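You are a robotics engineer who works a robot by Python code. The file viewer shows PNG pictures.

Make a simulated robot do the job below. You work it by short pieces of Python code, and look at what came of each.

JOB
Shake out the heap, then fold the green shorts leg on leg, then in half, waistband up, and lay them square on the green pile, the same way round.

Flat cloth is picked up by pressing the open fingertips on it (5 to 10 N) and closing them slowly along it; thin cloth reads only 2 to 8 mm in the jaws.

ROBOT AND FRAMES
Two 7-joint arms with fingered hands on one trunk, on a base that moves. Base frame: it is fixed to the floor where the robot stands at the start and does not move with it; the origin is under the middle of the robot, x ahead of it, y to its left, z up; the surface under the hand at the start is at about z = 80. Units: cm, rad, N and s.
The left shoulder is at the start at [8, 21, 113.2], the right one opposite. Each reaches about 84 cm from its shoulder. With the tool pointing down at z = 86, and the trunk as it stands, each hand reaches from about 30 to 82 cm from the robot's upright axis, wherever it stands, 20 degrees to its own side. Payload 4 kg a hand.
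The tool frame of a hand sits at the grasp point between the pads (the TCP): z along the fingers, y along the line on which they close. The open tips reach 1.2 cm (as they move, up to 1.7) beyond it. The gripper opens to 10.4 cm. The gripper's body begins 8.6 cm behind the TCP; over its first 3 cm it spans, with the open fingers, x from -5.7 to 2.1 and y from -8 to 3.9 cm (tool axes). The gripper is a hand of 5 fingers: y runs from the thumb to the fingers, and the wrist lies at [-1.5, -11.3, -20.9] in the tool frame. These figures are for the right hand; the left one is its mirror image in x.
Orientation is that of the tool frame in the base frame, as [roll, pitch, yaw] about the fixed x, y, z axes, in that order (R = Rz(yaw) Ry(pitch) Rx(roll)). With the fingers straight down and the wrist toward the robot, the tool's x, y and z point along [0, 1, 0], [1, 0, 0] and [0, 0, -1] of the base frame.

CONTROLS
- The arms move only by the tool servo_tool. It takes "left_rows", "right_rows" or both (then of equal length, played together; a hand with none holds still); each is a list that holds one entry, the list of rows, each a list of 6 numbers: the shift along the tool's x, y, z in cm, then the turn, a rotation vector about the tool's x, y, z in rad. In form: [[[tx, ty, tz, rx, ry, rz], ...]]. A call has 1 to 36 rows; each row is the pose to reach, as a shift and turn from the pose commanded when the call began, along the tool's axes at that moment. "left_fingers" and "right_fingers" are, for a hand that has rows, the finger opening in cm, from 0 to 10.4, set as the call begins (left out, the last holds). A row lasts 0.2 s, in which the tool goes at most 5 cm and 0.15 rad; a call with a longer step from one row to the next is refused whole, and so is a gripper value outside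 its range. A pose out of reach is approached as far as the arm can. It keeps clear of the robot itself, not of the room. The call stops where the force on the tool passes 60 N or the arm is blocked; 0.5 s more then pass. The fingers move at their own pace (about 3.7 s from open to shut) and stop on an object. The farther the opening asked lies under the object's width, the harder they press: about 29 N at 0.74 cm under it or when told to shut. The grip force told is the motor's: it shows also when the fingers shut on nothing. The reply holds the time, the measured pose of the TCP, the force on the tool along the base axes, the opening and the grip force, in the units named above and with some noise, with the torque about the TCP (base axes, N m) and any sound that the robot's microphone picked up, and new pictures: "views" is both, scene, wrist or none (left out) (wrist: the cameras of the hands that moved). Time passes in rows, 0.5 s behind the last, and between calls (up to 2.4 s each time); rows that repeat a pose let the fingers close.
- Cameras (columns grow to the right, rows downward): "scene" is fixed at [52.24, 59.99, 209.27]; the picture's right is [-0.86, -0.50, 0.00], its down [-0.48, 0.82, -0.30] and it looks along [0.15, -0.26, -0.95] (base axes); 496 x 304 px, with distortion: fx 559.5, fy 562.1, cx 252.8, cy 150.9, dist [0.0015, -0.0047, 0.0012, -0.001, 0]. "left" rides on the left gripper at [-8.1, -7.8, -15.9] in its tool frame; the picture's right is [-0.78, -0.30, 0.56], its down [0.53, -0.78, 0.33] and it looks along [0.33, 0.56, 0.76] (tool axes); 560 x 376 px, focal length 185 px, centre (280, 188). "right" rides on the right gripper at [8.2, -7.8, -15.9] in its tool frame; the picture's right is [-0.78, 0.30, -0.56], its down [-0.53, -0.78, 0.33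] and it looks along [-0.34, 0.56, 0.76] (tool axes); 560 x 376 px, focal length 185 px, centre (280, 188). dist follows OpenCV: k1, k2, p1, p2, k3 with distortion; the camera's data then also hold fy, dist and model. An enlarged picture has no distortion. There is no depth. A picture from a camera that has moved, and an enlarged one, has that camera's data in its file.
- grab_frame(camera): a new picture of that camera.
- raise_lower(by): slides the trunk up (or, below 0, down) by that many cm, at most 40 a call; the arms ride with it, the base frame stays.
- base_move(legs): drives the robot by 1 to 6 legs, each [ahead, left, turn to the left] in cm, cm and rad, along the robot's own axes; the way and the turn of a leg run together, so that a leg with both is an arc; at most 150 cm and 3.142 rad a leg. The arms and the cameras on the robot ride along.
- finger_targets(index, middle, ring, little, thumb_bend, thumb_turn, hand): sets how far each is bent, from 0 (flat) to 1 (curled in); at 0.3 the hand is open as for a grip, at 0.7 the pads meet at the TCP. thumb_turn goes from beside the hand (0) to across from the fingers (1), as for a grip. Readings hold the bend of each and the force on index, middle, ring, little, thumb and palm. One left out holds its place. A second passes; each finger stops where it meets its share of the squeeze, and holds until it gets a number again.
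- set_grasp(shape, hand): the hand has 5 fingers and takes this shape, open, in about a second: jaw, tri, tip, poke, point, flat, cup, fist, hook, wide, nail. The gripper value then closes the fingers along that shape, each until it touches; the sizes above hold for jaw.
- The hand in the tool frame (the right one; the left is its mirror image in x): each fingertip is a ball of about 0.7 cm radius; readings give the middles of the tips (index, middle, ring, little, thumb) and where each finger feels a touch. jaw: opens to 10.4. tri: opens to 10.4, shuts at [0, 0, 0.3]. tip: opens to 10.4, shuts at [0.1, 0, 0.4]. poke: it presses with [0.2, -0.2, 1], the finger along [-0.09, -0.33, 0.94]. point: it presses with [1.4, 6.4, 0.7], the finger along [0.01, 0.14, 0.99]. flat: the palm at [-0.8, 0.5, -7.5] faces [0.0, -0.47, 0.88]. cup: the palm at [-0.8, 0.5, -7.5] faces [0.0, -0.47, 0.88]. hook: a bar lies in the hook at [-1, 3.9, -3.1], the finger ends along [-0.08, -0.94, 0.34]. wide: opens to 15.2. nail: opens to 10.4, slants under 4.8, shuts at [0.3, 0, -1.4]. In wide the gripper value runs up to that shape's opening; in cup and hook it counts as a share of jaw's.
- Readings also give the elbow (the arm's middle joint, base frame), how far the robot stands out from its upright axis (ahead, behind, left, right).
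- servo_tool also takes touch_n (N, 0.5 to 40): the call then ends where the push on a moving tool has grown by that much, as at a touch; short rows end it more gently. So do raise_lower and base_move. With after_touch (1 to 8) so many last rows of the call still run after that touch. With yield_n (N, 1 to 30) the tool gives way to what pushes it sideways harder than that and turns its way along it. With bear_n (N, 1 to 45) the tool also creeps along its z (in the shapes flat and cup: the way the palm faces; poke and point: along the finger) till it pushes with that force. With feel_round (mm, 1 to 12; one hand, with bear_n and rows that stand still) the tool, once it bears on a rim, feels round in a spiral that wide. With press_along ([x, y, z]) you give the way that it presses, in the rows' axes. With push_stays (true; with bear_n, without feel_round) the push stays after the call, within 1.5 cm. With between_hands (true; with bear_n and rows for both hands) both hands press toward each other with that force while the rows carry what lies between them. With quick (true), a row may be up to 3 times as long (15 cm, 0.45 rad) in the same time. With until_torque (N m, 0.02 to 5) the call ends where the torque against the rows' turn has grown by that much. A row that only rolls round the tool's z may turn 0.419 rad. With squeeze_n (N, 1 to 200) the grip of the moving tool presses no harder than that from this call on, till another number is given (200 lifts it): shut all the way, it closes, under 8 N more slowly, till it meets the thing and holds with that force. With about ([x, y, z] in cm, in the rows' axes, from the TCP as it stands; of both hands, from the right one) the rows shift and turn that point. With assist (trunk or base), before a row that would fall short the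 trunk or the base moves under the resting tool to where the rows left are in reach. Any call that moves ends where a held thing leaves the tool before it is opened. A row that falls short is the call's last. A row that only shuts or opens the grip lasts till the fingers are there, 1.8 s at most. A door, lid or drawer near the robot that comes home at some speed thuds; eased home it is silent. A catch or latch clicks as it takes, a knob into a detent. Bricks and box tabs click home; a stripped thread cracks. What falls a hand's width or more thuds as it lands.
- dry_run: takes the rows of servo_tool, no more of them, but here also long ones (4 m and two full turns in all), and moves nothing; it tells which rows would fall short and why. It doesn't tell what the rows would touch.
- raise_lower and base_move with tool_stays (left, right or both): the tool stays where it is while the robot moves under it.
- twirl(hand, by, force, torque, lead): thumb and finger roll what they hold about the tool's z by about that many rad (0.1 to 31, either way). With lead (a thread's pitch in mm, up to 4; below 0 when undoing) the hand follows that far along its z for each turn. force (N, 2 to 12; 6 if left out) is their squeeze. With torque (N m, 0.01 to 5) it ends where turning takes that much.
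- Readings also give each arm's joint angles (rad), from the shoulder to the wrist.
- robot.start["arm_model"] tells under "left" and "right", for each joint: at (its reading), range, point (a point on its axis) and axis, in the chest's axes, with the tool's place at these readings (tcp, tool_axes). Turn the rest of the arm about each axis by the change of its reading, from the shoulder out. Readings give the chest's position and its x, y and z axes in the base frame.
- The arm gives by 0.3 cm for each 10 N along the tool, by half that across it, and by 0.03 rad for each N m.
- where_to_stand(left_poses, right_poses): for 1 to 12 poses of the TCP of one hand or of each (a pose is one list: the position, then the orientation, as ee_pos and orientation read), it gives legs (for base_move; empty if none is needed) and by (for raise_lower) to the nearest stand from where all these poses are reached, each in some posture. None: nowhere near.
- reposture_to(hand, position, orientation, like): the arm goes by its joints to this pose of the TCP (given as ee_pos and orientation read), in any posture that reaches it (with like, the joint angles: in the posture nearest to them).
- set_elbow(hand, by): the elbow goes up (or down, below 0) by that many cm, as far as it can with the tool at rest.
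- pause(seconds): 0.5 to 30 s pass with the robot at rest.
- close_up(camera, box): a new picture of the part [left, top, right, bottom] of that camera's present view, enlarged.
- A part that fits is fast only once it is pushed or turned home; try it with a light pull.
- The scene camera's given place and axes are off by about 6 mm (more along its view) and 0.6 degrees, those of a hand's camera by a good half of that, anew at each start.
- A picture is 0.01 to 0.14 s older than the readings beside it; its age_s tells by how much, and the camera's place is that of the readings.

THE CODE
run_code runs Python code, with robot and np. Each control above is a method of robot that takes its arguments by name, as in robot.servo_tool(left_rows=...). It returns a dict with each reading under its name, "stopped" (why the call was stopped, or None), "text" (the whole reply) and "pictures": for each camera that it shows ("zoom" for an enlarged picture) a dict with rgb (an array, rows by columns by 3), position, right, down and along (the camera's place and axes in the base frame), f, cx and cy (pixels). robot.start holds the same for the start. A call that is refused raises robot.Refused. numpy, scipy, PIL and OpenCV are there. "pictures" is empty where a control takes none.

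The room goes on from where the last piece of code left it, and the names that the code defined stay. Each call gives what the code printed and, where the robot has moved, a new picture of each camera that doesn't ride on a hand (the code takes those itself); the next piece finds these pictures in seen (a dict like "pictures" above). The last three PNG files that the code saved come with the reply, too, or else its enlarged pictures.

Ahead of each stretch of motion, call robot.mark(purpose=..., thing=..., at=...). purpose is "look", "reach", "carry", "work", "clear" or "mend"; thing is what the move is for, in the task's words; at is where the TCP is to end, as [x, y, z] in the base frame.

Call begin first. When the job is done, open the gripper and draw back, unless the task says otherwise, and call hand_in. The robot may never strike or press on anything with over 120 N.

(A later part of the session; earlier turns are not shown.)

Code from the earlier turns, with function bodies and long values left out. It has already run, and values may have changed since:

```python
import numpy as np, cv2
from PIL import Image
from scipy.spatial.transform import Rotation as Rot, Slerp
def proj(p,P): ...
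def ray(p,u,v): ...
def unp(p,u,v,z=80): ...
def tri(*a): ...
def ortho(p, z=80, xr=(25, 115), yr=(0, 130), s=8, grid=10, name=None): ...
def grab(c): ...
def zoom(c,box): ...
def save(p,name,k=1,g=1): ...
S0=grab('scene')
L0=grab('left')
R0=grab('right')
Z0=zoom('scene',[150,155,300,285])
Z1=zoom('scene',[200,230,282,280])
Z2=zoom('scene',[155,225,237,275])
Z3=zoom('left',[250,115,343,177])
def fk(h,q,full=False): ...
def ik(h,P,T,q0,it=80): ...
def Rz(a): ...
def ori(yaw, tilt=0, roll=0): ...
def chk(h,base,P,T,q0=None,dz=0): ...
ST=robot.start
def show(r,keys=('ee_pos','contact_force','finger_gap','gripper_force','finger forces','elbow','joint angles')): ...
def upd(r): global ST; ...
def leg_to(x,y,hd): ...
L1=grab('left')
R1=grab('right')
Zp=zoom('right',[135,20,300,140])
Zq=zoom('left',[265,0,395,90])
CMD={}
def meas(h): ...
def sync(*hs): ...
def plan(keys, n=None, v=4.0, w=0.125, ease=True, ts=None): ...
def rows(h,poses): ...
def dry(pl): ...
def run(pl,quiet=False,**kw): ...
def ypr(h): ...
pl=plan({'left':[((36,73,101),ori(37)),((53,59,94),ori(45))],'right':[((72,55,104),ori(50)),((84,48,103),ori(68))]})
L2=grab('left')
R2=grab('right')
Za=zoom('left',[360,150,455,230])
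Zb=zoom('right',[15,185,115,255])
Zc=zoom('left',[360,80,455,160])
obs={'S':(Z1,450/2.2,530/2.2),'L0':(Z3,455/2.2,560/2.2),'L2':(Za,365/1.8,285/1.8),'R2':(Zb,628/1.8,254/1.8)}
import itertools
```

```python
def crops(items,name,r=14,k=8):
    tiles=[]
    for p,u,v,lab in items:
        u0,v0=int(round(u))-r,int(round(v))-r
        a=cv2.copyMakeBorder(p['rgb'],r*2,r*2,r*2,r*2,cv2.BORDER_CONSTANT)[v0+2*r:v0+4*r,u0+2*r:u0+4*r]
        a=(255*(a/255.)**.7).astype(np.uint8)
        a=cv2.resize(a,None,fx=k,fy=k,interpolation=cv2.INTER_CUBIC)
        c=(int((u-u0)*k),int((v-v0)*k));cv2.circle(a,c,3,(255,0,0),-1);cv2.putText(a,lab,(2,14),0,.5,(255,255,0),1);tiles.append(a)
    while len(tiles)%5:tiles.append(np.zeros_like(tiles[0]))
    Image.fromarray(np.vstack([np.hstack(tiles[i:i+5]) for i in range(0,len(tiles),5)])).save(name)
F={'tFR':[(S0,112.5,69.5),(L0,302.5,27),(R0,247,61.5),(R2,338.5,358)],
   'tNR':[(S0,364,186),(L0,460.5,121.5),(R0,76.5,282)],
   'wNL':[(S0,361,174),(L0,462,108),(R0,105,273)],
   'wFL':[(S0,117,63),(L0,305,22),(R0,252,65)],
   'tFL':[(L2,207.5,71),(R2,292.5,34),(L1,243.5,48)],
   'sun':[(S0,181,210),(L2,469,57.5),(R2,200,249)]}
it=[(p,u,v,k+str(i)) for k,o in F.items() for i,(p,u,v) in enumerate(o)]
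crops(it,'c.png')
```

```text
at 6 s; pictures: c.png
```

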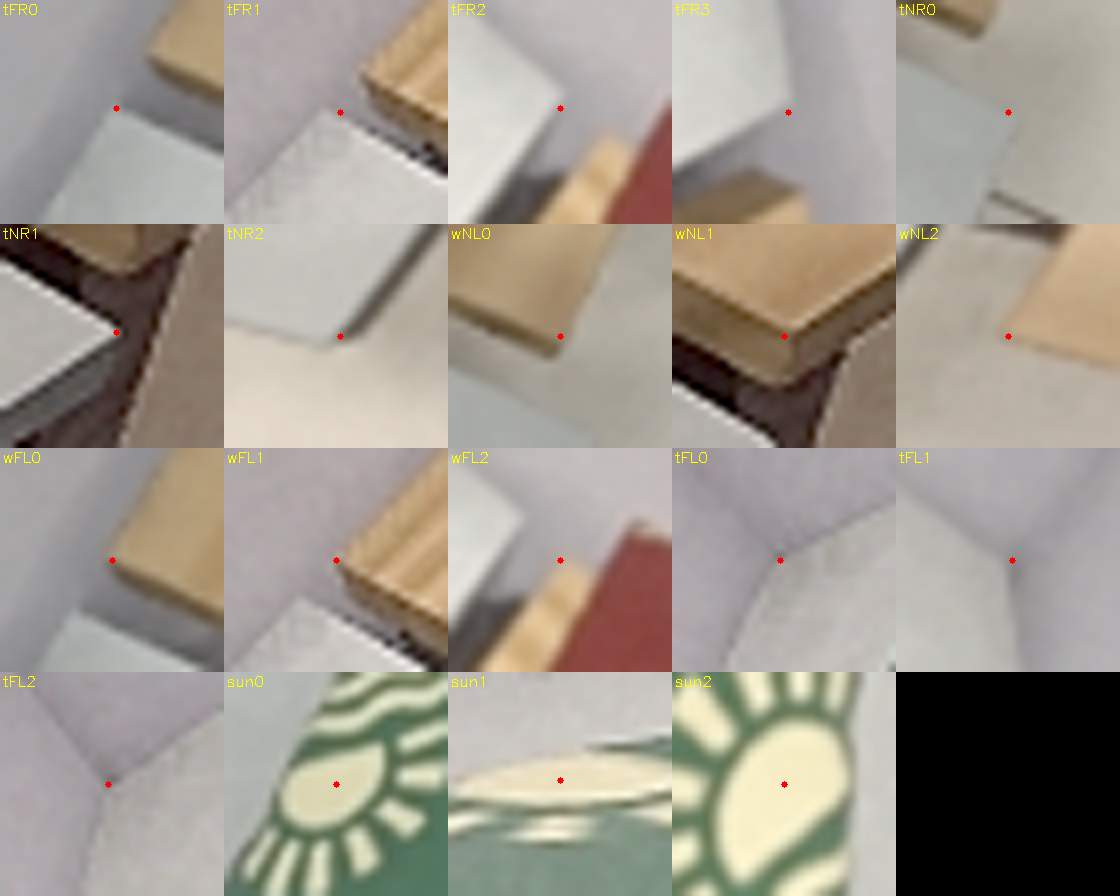

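```python
from scipy.optimize import least_squares
# camera correction is kept in the frame of the uncropped camera
def axes(p): return np.array([p['right'],p['down'],p['along']],float).T
def tag(p,cam,parent=None):
    p['cam']=cam;p['A0']=axes(parent if parent is not None else p);p['raw']=(np.array(p['position'],float),axes(p));return p
for p,c,par in [(S0,'scene',None),(L0,'left',None),(L1,'left',None),(L2,'left',None),(R0,'right',None),(R1,'right',None),(R2,'right',None),(Z1,'scene',S0),(Z2,'scene',S0),(Z3,'left',L0),(Zp,'right',R1),(Zq,'left',L1),(Za,'left',L2),(Zc,'left',L2),(Zb,'right',R2)]: tag(p,c,par)
COR={c:np.zeros(6) for c in ('scene','left','right')}
def cor(p,C=None):
    x=(C or COR)[p['cam']];A0=p['A0'];o,A=p['raw']
    Rw=Rot.from_rotvec(A0@x[3:]).as_matrix();A=Rw@A
    return {**p,'position':o+A0@x[:3],'right':A[:,0],'down':A[:,1],'along':A[:,2]}
F={'tFR':[(S0,112.4,69.3,.5),(L0,301.2,26.7,.5),(R0,247.3,60.1,.5),(R2,339,357.4,.6)],
   'tNR':[(S0,365.3,186.2,.6),(L0,460.8,121.4,.5),(R0,75.6,283.4,.6)],
   'wNL':[(L0,462.2,107.9,.6),(R0,104.7,273.2,.6),(S0,361,174.8,1)],
   'wFL':[(S0,116.8,63.5,.6),(L0,305.2,22,.6)],
   'tFL':[(L2,207.5,71,.6),(R2,292.5,34,.8),(L1,243.5,48,.7)],
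   'sun':[(S0,180.5,210.2,.6),(L2,469,57.5,1.2),(R2,199.6,250,.8)],
   'A':[(Z1,450/2.2,530/2.2,3),(Z3,455/2.2,560/2.2,4),(Za,365/1.8,285/1.8,4),(Zb,628/1.8,254/1.8,4)],
   'pFR':[(L2,291,43,.7),(R2,281,120.5,.7),(Zp,508,298.5,1.5)],
   'pNL':[(L2,199,135,.8),(R2,190.5,4.5,.8),(Zp,70,26,2),(Zq,73,314,2)],
   'pwb':[(Zp,361,334,2),(Zq,433,51,2)],'ph1':[(Zp,199,278,1.5),(Zq,325,211.5,1.5)],'ph2':[(Zp,161,269,1.5),(Zq,305.5,245,1.5)],'pl':[(Zp,145,295,2),(Zq,314.5,292.5,2)]}
def BA(F,known={}):
    names=list(F);X0=np.array([tri(*[o[:3] for o in F[n]])[0] for n in names])
    def res(x):
        C={c:x[6*i:6*i+6] for i,c in enumerate(COR)};X=x[18:].reshape(-1,3);r=[]
        for c,s in zip(COR,(1,.55,.55)): r+=list(C[c][:3]/(.45*s))+list(C[c][3:]/(.007*s))
        for n,P in zip(names,X):
            for p,u,v,s in F[n]: r+=list((proj(cor(p,C),P)-[u,v])/s)
            if n[0]=='t': r.append((P[2]-80)/.4)
            if n in known: r+=list((P-known[n])/.15)
        return np.array(r)
    s=least_squares(res,np.r_[np.zeros(18),X0.ravel()],x_scale='jac',loss='soft_l1')
    for i,c in enumerate(COR): COR[c]=s.x[6*i:6*i+6];print(c,COR[c][:3],np.degrees(COR[c][3:]))
    for n,P in zip(names,s.x[18:].reshape(-1,3)): print(n,P,[np.round(proj(cor(p),P)-[u,v],1).tolist() for p,u,v,_ in F[n]])
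BA(F)
```

```text
scene [-0.31 -0.05  0.26] [ 0.05 -0.34  1.1 ]
left [ 0.25 -0.07 -0.31] [-0.24 -0.02  0.04]
right [-0.06 -0.31  0.03] [-0.06 -0.15  0.56]
tFR [115.39  24.01  80.06] [[0.1, 0.1], [0.1, 0.1], [0.6, -0.1], [0.1, -0.2]]
tNR [46.21 20.06 79.96] [[-0.0, -0.1], [-0.2, -0.1], [0.0, 0.2]]
wNL [48.35 18.06 79.78] [[0.4, 0.1], [-0.1, -0.3], [-0.3, 0.1]]
wFL [115.2   22.15  80.38] [[0.1, -0.2], [-0.2, 0.2]]
tFL [108.97 143.49  79.93] [[-2.1, -1.7], [-0.3, 0.3], [0.8, 1.0]]
sun [80.44 46.84 84.26] [[-0.1, 0.2], [0.1, -0.1], [0.0, 0.2]]
A [63.66 52.09 80.99] [[-1.0, -0.7], [6.4, 6.3], [-0.1, -8.1], [-1.9, -0.7]]
pFR [98.64 84.01 83.24] [[-1.2, -1.1], [-0.0, 0.9], [-1.6, 0.4]]
pNL [ 69.59 109.26  84.14] [[-0.7, -0.4], [-0.1, -0.4], [1.4, 0.8], [-0.1, 1.7]]
pwb [78.99 82.96 83.83] [[0.1, -0.8], [0.6, 0.3]]
ph1 [68.83 89.16 83.79] [[-0.0, 0.1], [-0.1, -0.1]]
ph2 [66.86 90.32 83.52] [[0.1, -0.5], [0.5, 0.2]]
pl [66.37 90.7  80.35] [[0.1, -0.4], [0.4, 0.2]]
at 6 s; pictures: none, as the robot has not moved
```

```python
LASTF={}
def grab(c):
    p=tag(robot.grab_frame(camera=c)['pictures'][c],c);LASTF[c]=(ST['clock'],p);return cor(p)
def zoom(c,box):
    if c not in LASTF or LASTF[c][0]!=ST['clock']: grab(c)
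    return cor(tag(robot.close_up(camera=c,box=[int(b) for b in box])['pictures']['zoom'],c,{k:LASTF[c][1]['raw'][1][:,i] for i,k in enumerate(('right','down','along'))}))
def look(c,P,half,name=None,k=1.8,g=.7):
    # enlarged picture round a point, half = half size in cm
    p=grab(c);u,v=proj(p,P);d=np.linalg.norm(np.array(P)-p['position']);H,W=p['rgb'].shape[:2]
    pts=np.array([proj(p,np.array(P)+half*np.array(s)) for s in [(1,0,0),(-1,0,0),(0,1,0),(0,-1,0),(0,0,.6),(0,0,-.6)]])
    b=[max(0,pts[:,0].min()),max(0,pts[:,1].min()),min(W,pts[:,0].max()),min(H,pts[:,1].max())]
    z=zoom(c,b)
    if name:save(z,name,k,g)
    return z
z1,za,zb,z2,zc,z3=[cor(p) for p in (Z1,Za,Zb,Z2,Zc,Z3)]
print('seam at side',tri((z1,675/2.2,480/2.2),(za,500/1.8,485/1.8),(zb,232/1.8,408/1.8)))
print('stitch at side',tri((z1,528/2.2,515/2.2),(za,405/1.8,345/1.8),(zb,495/1.8,303/1.8)))
print('waist in',unp(z1,402/2.2,360/2.2,81),unp(za,540/1.8,200/1.8,81))
print('overhang',[unp(z1,u/2.2,v/2.2,85) for u,v in [(150,315),(400,358),(660,368),(750,435),(940,538)]])
print('B corner',tri((z2,325/2.2,515/2.2),(z3,180/2.2,395/2.2),(zc,238/1.8,365/1.8)))
print('B mid',tri((z2,505/2.2,552/2.2),(z3,262/2.2,430/2.2),(zc,270/1.8,478/1.8)))
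print('B seam',tri((z2,540/2.2,415/2.2),(z3,235/2.2,292/2.2),(zc,405/1.8,380/1.8)))
print('bump',tri((z2,750/2.2,380/2.2),(z3,312/2.2,305/2.2),(zc,470/1.8,490/1.8)))
ortho(cor(Z0),z=81.5,xr=(50,86),yr=(28,64),s=25,grid=2,name='o1.png')
print(ST['left_fingertips'])
```

```text
seam at side (array([60.59, 49.51, 80.86]), [0.13, 0.1, 0.04])
stitch at side (array([62.55, 51.23, 80.85]), [0.05, 0.04, 0.02])
waist in [65.75 50.03 81.  ] [65.28 49.93 81.  ]
overhang [array([69.34, 51.74, 85.  ]), array([65.38, 50.33, 85.  ]), array([61.56, 48.37, 85.  ]), array([59.73, 48.6 , 85.  ]), array([56.21, 48.52, 85.  ])]
B corner (array([74.92, 57.01, 80.01]), [0.29, 0.35, 0.52])
B mid (array([72.11, 55.73, 79.95]), [0.21, 0.32, 0.34])
B seam (array([72.19, 53.48, 83.35]), [0.36, 0.45, 0.66])
bump (array([69.23, 51.62, 84.39]), [0.18, 0.24, 0.39])
Traceback (most recent call last):
  File "code17", line 25, in <module>
    ortho(cor(Z0),z=81.5,xr=(50,86),yr=(28,64),s=25,grid=2,name='o1.png')
          ~~~^^^^
  File "code16", line 10, in cor
    x=(C or COR)[p['cam']];A0=p['A0'];o,A=p['raw']
                 ~^^^^^^^
KeyError: 'cam'
at 6 s; pictures: none, as the robot has not moved
```

```python
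tag(Z0,'scene',S0)
ortho(cor(Z0),z=81.5,xr=(50,86),yr=(28,64),s=25,grid=2,name='o1.png')
print(ST['left_fingertips'])
```

```text
[[-0.61, 4.21, 0.38], [1.11, 4.18, 0.43], [2.68, 4.3, -0.04], [4.19, 4.44, -1.33], [0.03, -4.34, 0.33]]
at 6 s; pictures: o1.png
```

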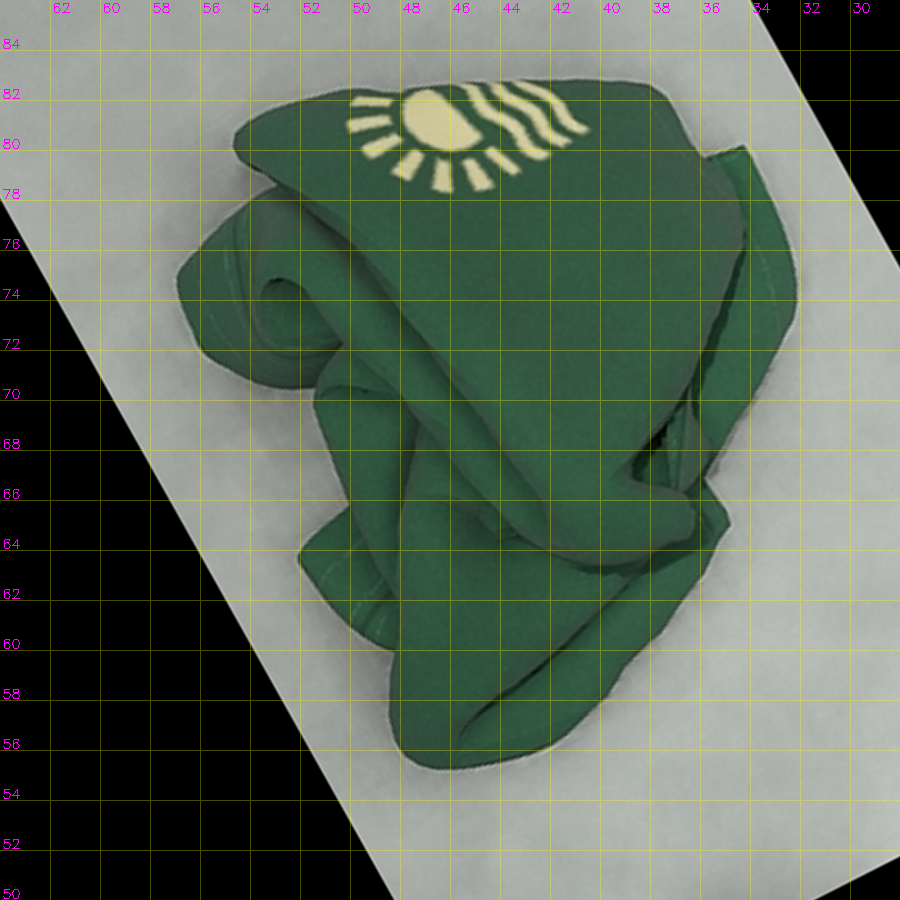

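```python
robot.mark(purpose='reach',thing='near waistband corner of the green shorts',at=[64.7,51.0,81.5])
pl=plan({'left':[((61.5,56.5,86),ori(43)),((64.0,53.2,83.0),ori(42)),((64.7,51.0,82.4),ori(42))]},v=2.2)
r=run(pl,left_fingers=5.2)
look('left',(64,51,81),9,'z1.png');look('right',(65,51,82),10,'z2.png');look('scene',(66,50,82),14,'z3.png')
print(ST['left_fingertips'])
```

```text
left joints allow a turn about the tool's z of: [2.269, -1.222]
stopped: None | clock 8.9 | base [14.53, 24.87, 0.576] | chest [14.89, 25.31, 113.24]
  left ee_pos [64.71, 50.91, 82.46]; contact_force [-0.4, 0.6, -0.1]; finger_gap 5.18; gripper_force 0.1; finger forces [0.1, 0.0, 0.1, 0.0, 0.1, 0.1]; elbow [32.3, 64.0, 102.7]; joint angles [-0.003, 1.222, -1.447, 1.251, 0.559, -1.464, 1.422]
  right ee_pos [84.11, 47.9, 102.99]; contact_force [1.9, 0.5, 0.0]; finger_gap 7.1; gripper_force 0.1; finger forces [0.0, 0.1, 0.0, 0.0, 0.1, 0.1]; elbow [55.1, 31.6, 109.5]; joint angles [-0.105, 1.497, 0.641, 0.679, -0.223, -1.606, -0.808]
[[-0.53, 3.28, 0.41], [1.14, 3.28, 0.42], [2.68, 3.4, 0.0], [4.23, 3.6, -1.24], [-0.01, -3.42, 0.28]]
at 9 s; pictures: scene, z1.png, z2.png, z3.png
```

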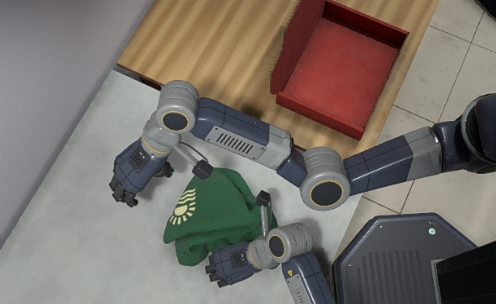

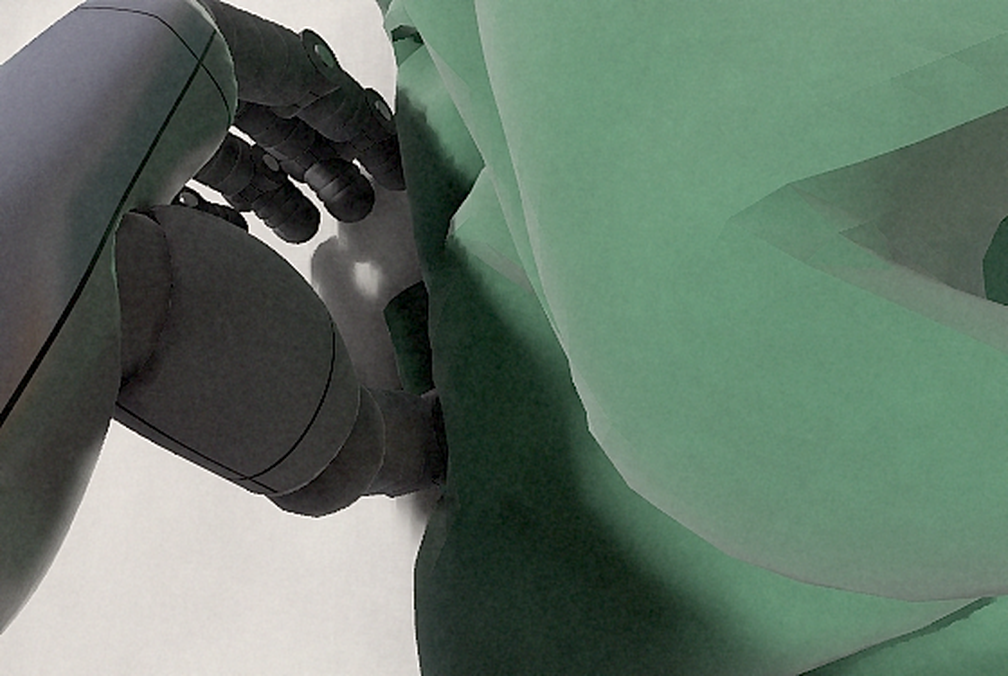

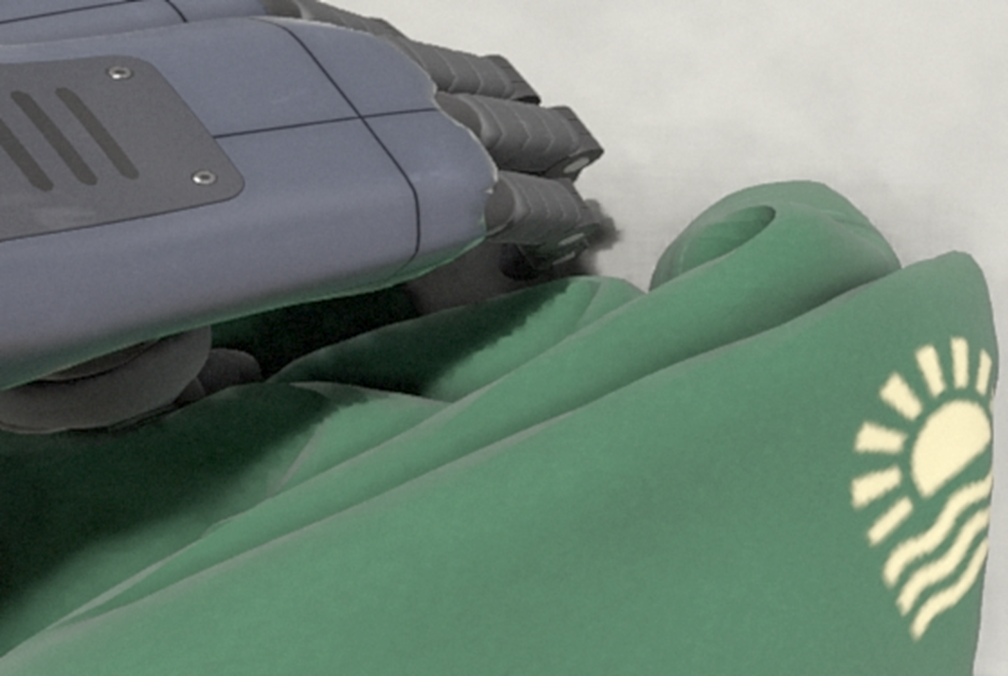

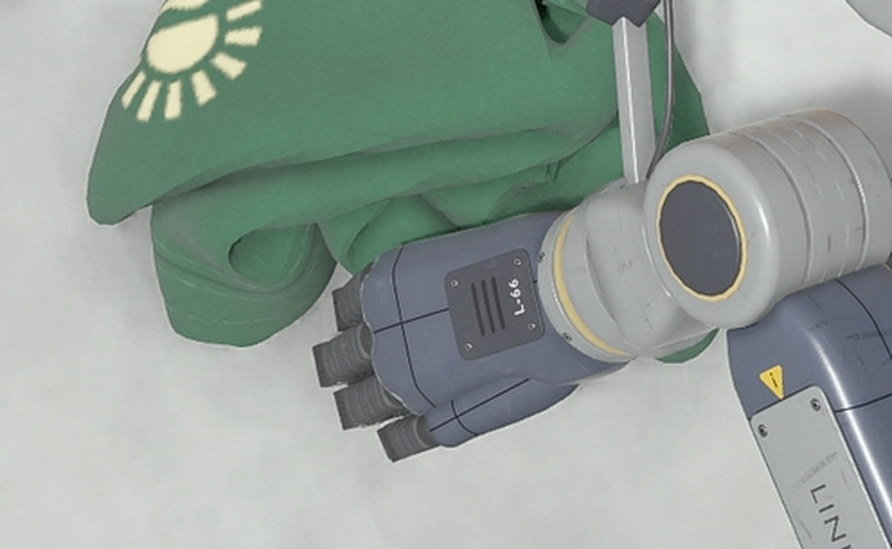

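```python
def hold(hs,n): return {h:[CMD[h]]*n for h in hs}
P,T=CMD['left']
r=run({'left':[(P+[0.05,-.1,-.4],T),(P+[0.1,-.2,-.7],T),(P+[0.1,-.2,-.7],T),(P+[0.1,-.2,-.7],T)]},bear_n=6)
r=run(hold(['left'],11),bear_n=6,left_fingers=0)
print(ST['left_fingertips'],ST['left_bend'])
look('left',(64,51,81),7,'z1.png',g=.5);look('right',(65,51,82),10,'z2.png',g=.5)
```

```text
left joints allow a turn about the tool's z of: [2.269, -1.222]
stopped: None | clock 10.1 | base [14.53, 24.87, 0.576] | chest [14.83, 25.29, 113.25]
  left ee_pos [64.86, 50.72, 81.21]; contact_force [-0.1, 2.0, 6.8]; finger_gap 5.17; gripper_force 0.0; finger forces [0.0, 0.0, 0.0, 0.1, 0.1, 0.0]; elbow [32.3, 63.6, 102.1]; joint angles [-0.014, 1.197, -1.45, 1.225, 0.541, -1.44, 1.428]
  right ee_pos [84.08, 47.9, 103.0]; contact_force [1.8, -0.1, -0.2]; finger_gap 7.1; gripper_force 0.0; finger forces [0.1, 0.1, 0.0, 0.1, 0.1, 0.0]; elbow [55.1, 31.5, 109.5]; joint angles [-0.105, 1.497, 0.641, 0.677, -0.223, -1.604, -0.808]
left joints allow a turn about the tool's z of: [2.269, -1.222]
stopped: None | clock 15.2 | base [14.53, 24.87, 0.576] | chest [14.82, 25.26, 113.24]
  left ee_pos [64.82, 50.62, 81.05]; contact_force [-0.4, -0.5, 6.4]; finger_gap 0.0; gripper_force 29.5; finger forces [0.1, 0.5, 0.0, 0.0, 0.0, 0.0]; elbow [32.3, 63.6, 102.0]; joint angles [-0.016, 1.194, -1.454, 1.225, 0.538, -1.438, 1.431]
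  right ee_pos [84.08, 47.88, 103.03]; contact_force [1.8, -0.2, -0.3]; finger_gap 7.1; gripper_force 0.0; finger forces [0.1, 0.0, 0.1, 0.1, 0.1, 0.0]; elbow [55.1, 31.5, 109.5]; joint angles [-0.103, 1.499, 0.641, 0.677, -0.223, -1.602, -0.808]
[[-0.57, -0.01, 0.32], [1.13, -0.07, 0.39], [2.69, 0.02, 0.11], [4.29, 0.18, -1.22], [-0.09, -1.22, 0.08]] [0.71, 0.72, 0.72, 0.72, 0.63, 1.0]
at 15 s; pictures: scene, z1.png, z2.png
```

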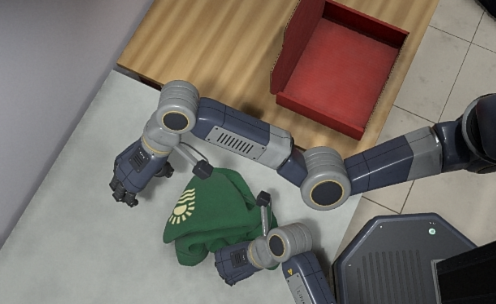

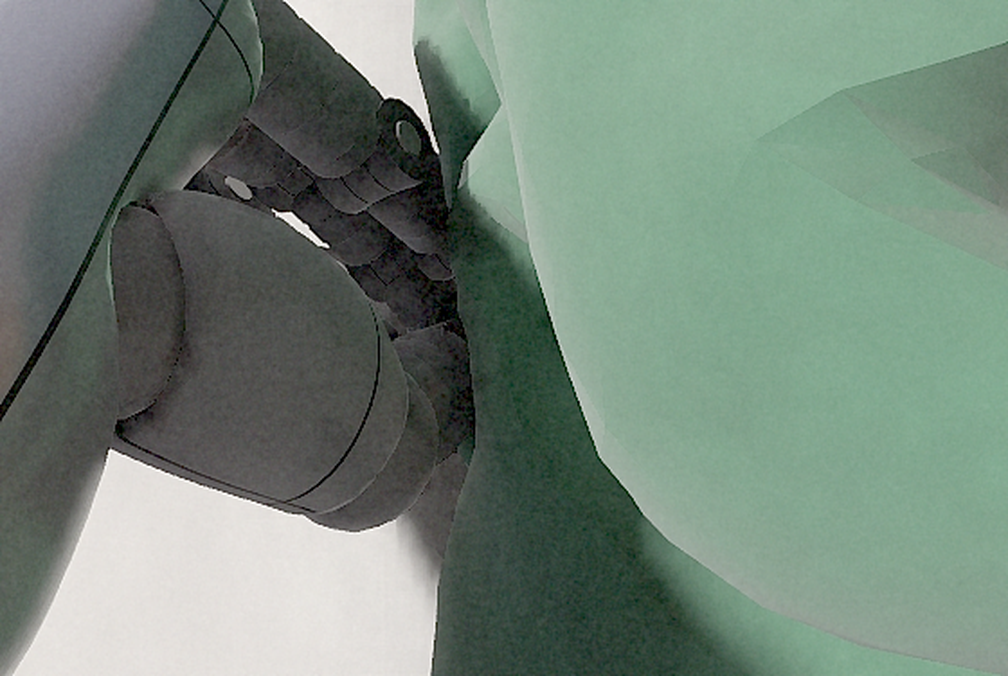

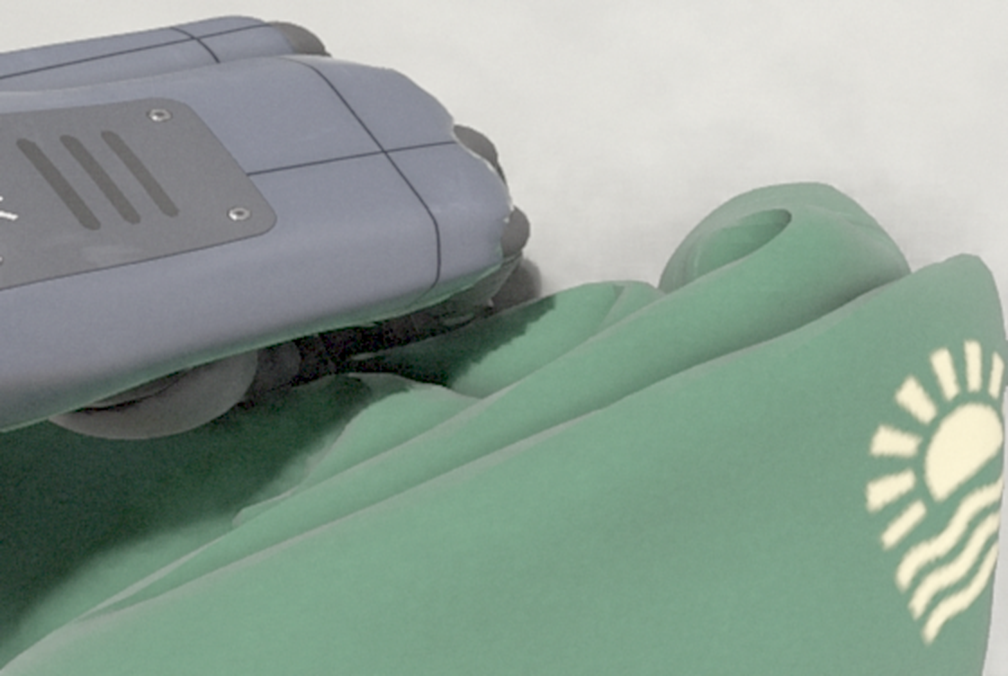

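```python
robot.mark(purpose='work',thing='near waistband corner of the green shorts',at=[63.5,55,84])
pl=plan({'left':[((64.6,51.8,82.6),ori(42)),((63.5,55,84),ori(42))]},v=1.3)
r=run(pl)
print(ST['left_fingertips'],ST['left_bend'])
look('left',(64,52,82),7,'z1.png',g=.5);look('right',(65,53,82),10,'z2.png',g=.5)
```

```text
left joints allow a turn about the tool's z of: [2.269, -1.396]
stopped: None | clock 16.6 | base [14.53, 24.87, 0.576] | chest [14.88, 25.33, 113.23]
  left ee_pos [63.49, 55.07, 83.8]; contact_force [1.2, -0.3, -1.1]; finger_gap 0.0; gripper_force 29.4; finger forces [0.0, 0.0, 0.0, 0.0, 0.1, 0.1]; elbow [30.0, 66.7, 102.6]; joint angles [0.124, 1.218, -1.422, 1.33, 0.56, -1.466, 1.344]
  right ee_pos [84.1, 47.92, 103.01]; contact_force [0.1, -0.3, 1.6]; finger_gap 7.1; gripper_force 0.1; finger forces [0.0, 0.0, 0.0, 0.0, 0.0, 0.0]; elbow [55.1, 31.6, 109.51]; joint angles [-0.105, 1.497, 0.641, 0.681, -0.223, -1.606, -0.808]
[[-0.68, -0.02, 0.3], [1.13, -0.07, 0.39], [2.69, 0.02, 0.11], [4.29, 0.18, -1.22], [0.04, -1.11, 0.1]] [0.71, 0.72, 0.72, 0.72, 0.63, 1.0]
at 17 s; pictures: scene, z1.png, z2.png
```

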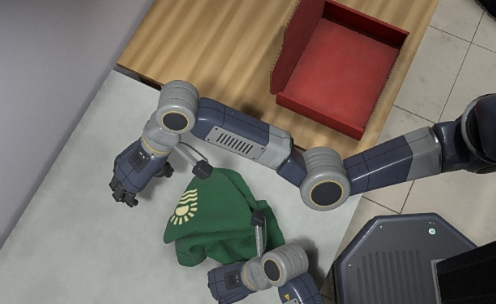

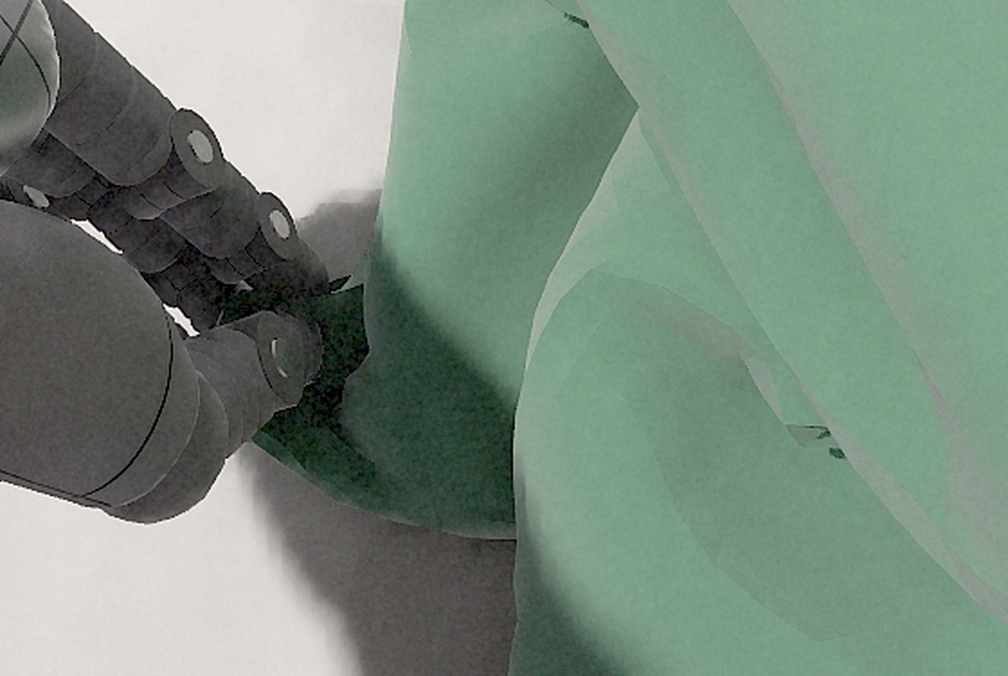

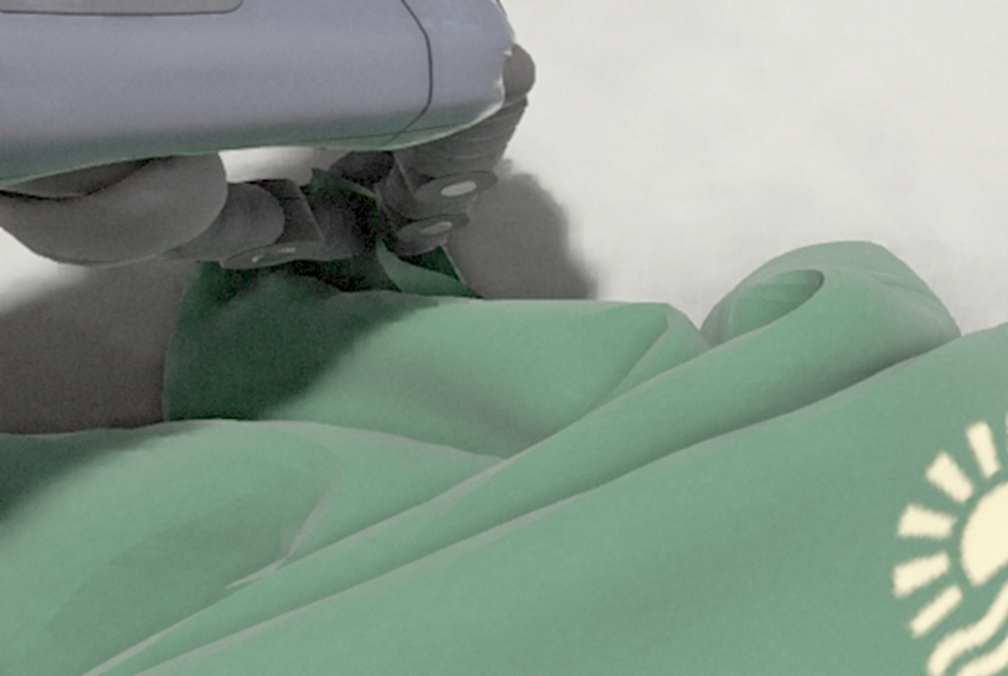

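```python
robot.mark(purpose='reach',thing='far waistband corner of the green shorts',at=[77,59,94])
pl=plan({'left':[((57.5,61,85.5),ori(40))],'right':[((77,59,94),ori(82))]},v=2.2)
dry(pl)
r=run(pl,right_fingers=5.4)
look('left',(66,56,82),16,'z1.png',g=.6);look('right',(73,55,82),10,'z2.png',g=.6);look('scene',(68,50,82),18,'z3.png')
```

```text
8 rows: every row is in reach
left fingertips at the last pose, as now bent (base frame): [[57.9, 60.6, 85.0], [56.7, 61.9, 84.9], [55.7, 63.2, 85.2], [54.9, 64.5, 86.5], [56.6, 60.4, 85.2]]
right fingertips at the last pose, as now bent (base frame): [[77.0, 63.1, 93.7], [78.7, 62.9, 93.7], [80.3, 62.8, 94.1], [81.8, 62.7, 95.4], [76.4, 54.7, 93.8]]
left joints allow a turn about the tool's z of: [2.793, -2.094]
right joints allow a turn about the tool's z of: [1.745, -0.175]
stopped: None | clock 19.1 | base [14.53, 24.87, 0.576] | chest [14.85, 25.36, 113.3]
  left ee_pos [57.5, 61.09, 85.31]; contact_force [1.9, -0.9, 0.3]; finger_gap 0.0; gripper_force 28.9; finger forces [0.0, 0.0, 0.0, 0.0, 0.1, 0.0]; elbow [23.1, 71.8, 102.4]; joint angles [0.431, 1.208, -1.463, 1.592, 0.595, -1.463, 1.243]
  right ee_pos [77.11, 59.03, 93.96]; contact_force [0.1, -0.9, -0.6]; finger_gap 5.35; gripper_force 0.0; finger forces [0.0, 0.0, 0.0, 0.1, 0.0, 0.1]; elbow [51.1, 34.4, 105.8]; joint angles [-0.269, 1.372, 0.63, 0.565, -0.136, -1.419, -0.888]
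at 19 s; pictures: scene, z1.png, z2.png, z3.png
```

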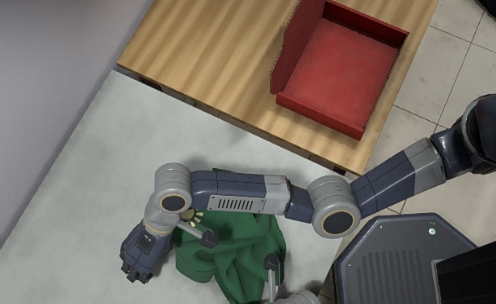

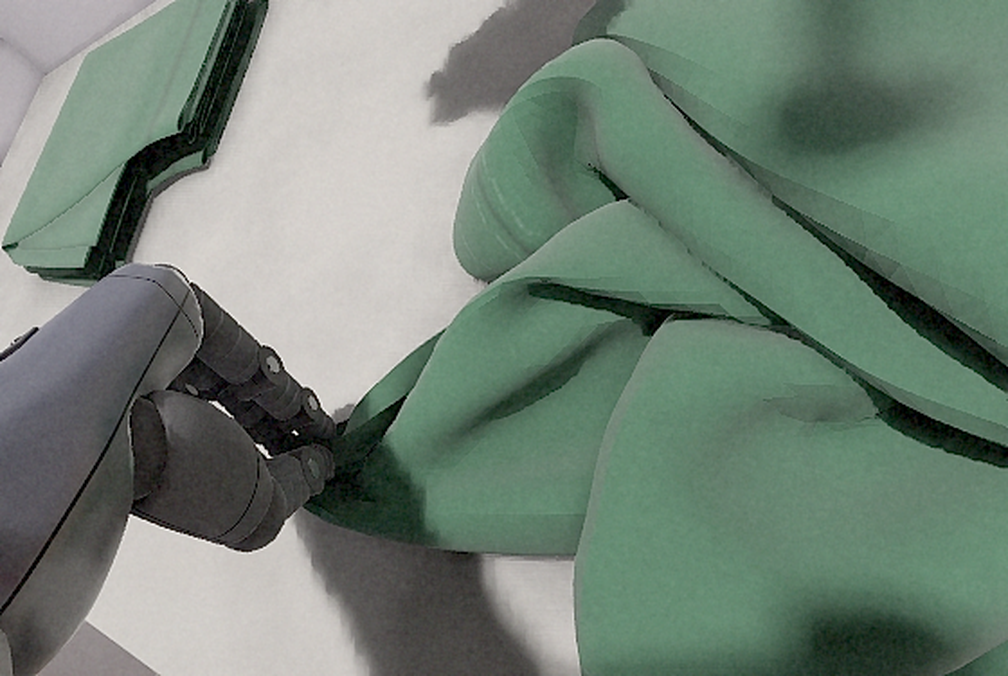

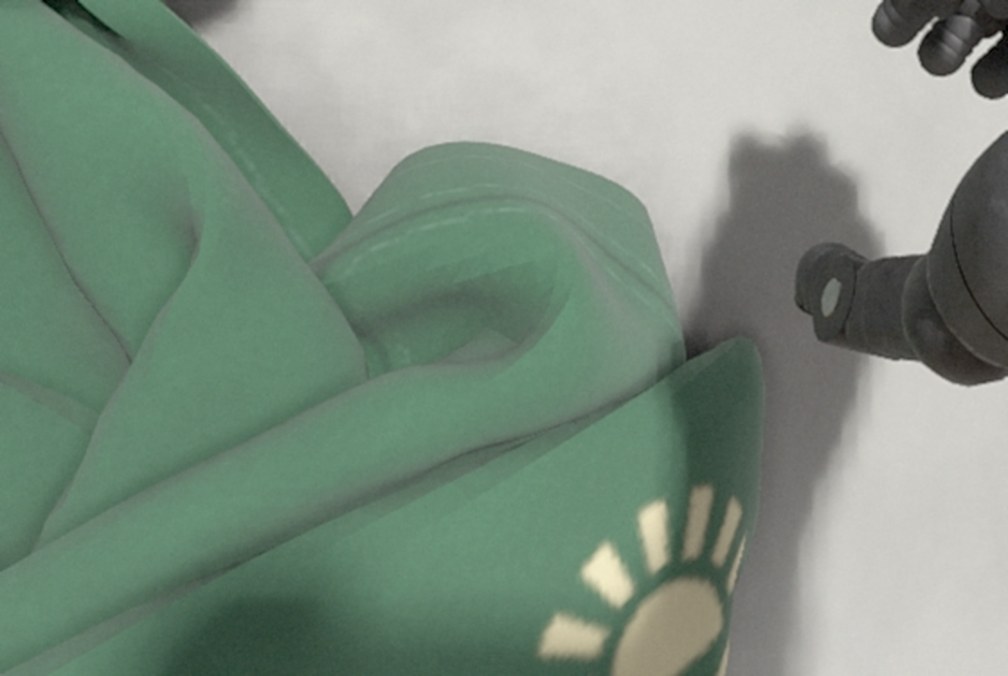

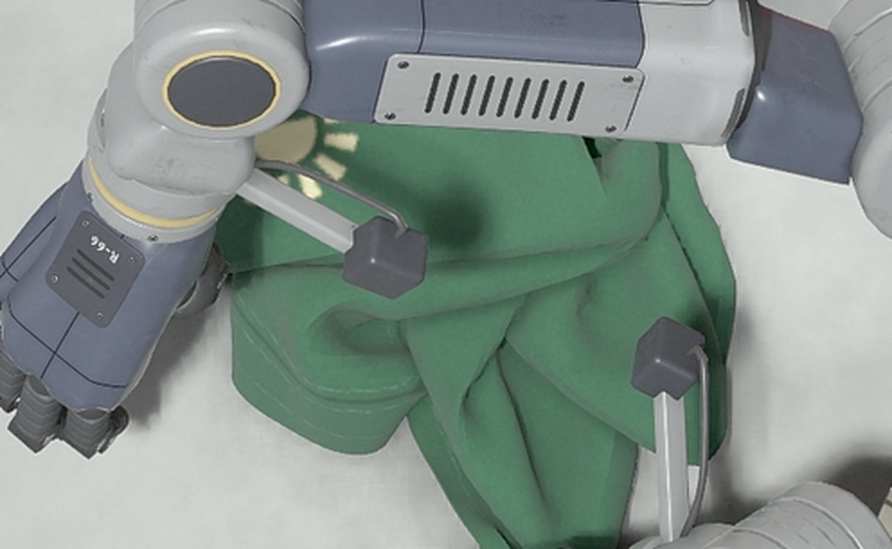

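```python
zr=look('right',(74,55,82),7,'z2.png',g=.6);zs=look('scene',(74,55,82),7,'z3.png',k=2);zl=look('left',(74,55,82),8,'z1.png',g=.6)
```

```text
at 19 s; pictures: z2.png, z3.png, z1.png
```

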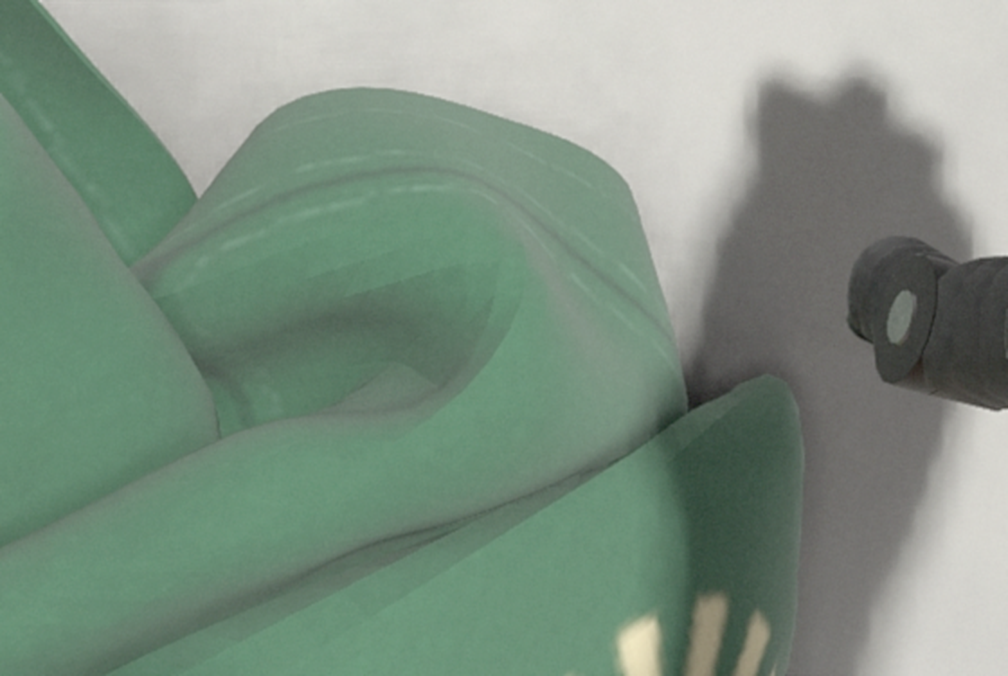

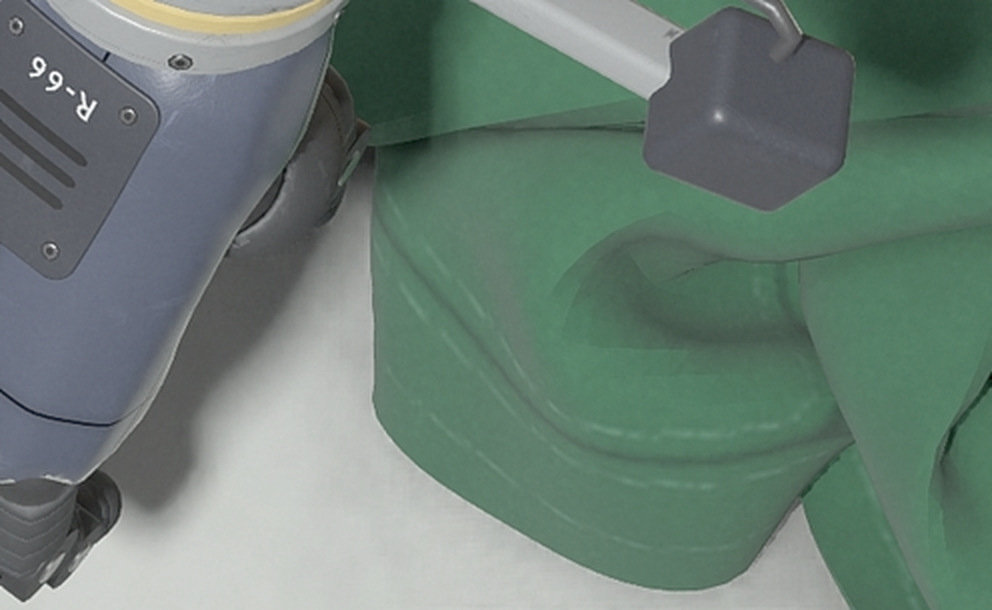

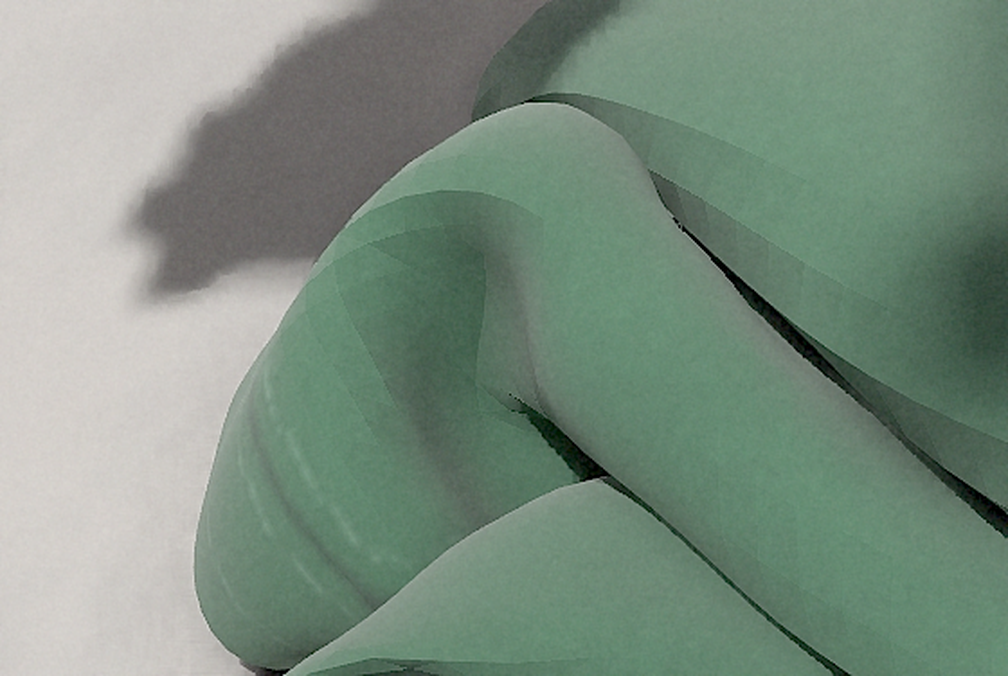

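```python
for n,a,b in [('corner',(630,185),(375,410)),('seam side',(668,330),(374,215)),('rim bend',(345,88),(700,590)),('seam bend',(450,168),(570,435)),('overhang',(430,405),(640,235))]:
    print(n,tri((zr,a[0]/1.8,a[1]/1.8),(zs,b[0]/2,b[1]/2)),unp(zr,a[0]/1.8,a[1]/1.8,80.4))
for y in (80,88,95):
    print(y,chk('right',(14.85,25.36,33),(74.5,56,81),ori(y),ST['right_joint angles'])[:2])
```

```text
corner (array([75.47, 57.97, 80.44]), [0.02, 0.02]) [75.5  57.97 80.4 ]
seam side (array([77.2 , 54.79, 81.75]), [0.14, 0.14]) [77.55 55.   80.4 ]
rim bend (array([68.21, 57.97, 80.59]), [0.4, 0.4]) [68.58 58.18 80.4 ]
seam bend (array([70.98, 56.56, 84.63]), [0.13, 0.13]) [71.35 57.17 80.4 ]
overhang (array([72.06, 52.52, 84.5 ]), [0.12, 0.12]) [72.89 52.44 80.4 ]
80 (array([-0.35,  1.04,  0.7 ,  0.8 , -0.06, -1.31, -0.98]), np.float64(0.007070517971711889))
88 (array([-0.31,  1.08,  0.69,  0.7 , -0.03, -1.35, -1.12]), np.float64(0.00851889656513916))
95 (array([-0.26,  1.13,  0.69,  0.59, -0.01, -1.38, -1.24]), np.float64(0.01294536720399947))
at 19 s; pictures: none, as the robot has not moved
```

```python
robot.mark(purpose='reach',thing='far waistband corner of the green shorts',at=[74.3,58,81.2])
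pl=plan({'right':[((74.9,59.3,86),ori(87)),((74.3,58.1,82.4),ori(88))]},v=2.2)
r=run(pl,quiet=True)
P,T=CMD['right']
r=run({'right':[(P+[0,0,-.4],T),(P+[0,0,-.7],T),(P+[0,0,-.7],T),(P+[0,0,-.7],T)]},bear_n=6)
zr=look('right',(74,57,81),7,'z2.png',g=.5);zl=look('left',(74,57,82),8,'z1.png',g=.5)
```

```text
right joints allow a turn about the tool's z of: [1.92, -0.349]
right joints allow a turn about the tool's z of: [1.92, -0.349]
stopped: None | clock 22.8 | base [14.53, 24.87, 0.576] | chest [14.79, 25.35, 113.23]
  left ee_pos [57.49, 61.09, 85.32]; contact_force [1.5, -0.6, 0.8]; finger_gap 0.0; gripper_force 29.4; finger forces [0.0, 0.1, 0.0, 0.1, 0.0, 0.0]; elbow [23.1, 71.8, 102.4]; joint angles [0.429, 1.208, -1.461, 1.59, 0.595, -1.464, 1.243]
  right ee_pos [74.29, 58.04, 81.56]; contact_force [2.3, -2.2, 3.5]; finger_gap 5.42; gripper_force 0.1; finger forces [0.0, 0.0, 0.1, 0.1, 0.1, 0.1]; elbow [48.4, 33.3, 99.2]; joint angles [-0.311, 1.134, 0.696, 0.627, -0.061, -1.314, -1.089]
at 23 s; pictures: scene, z2.png, z1.png
```

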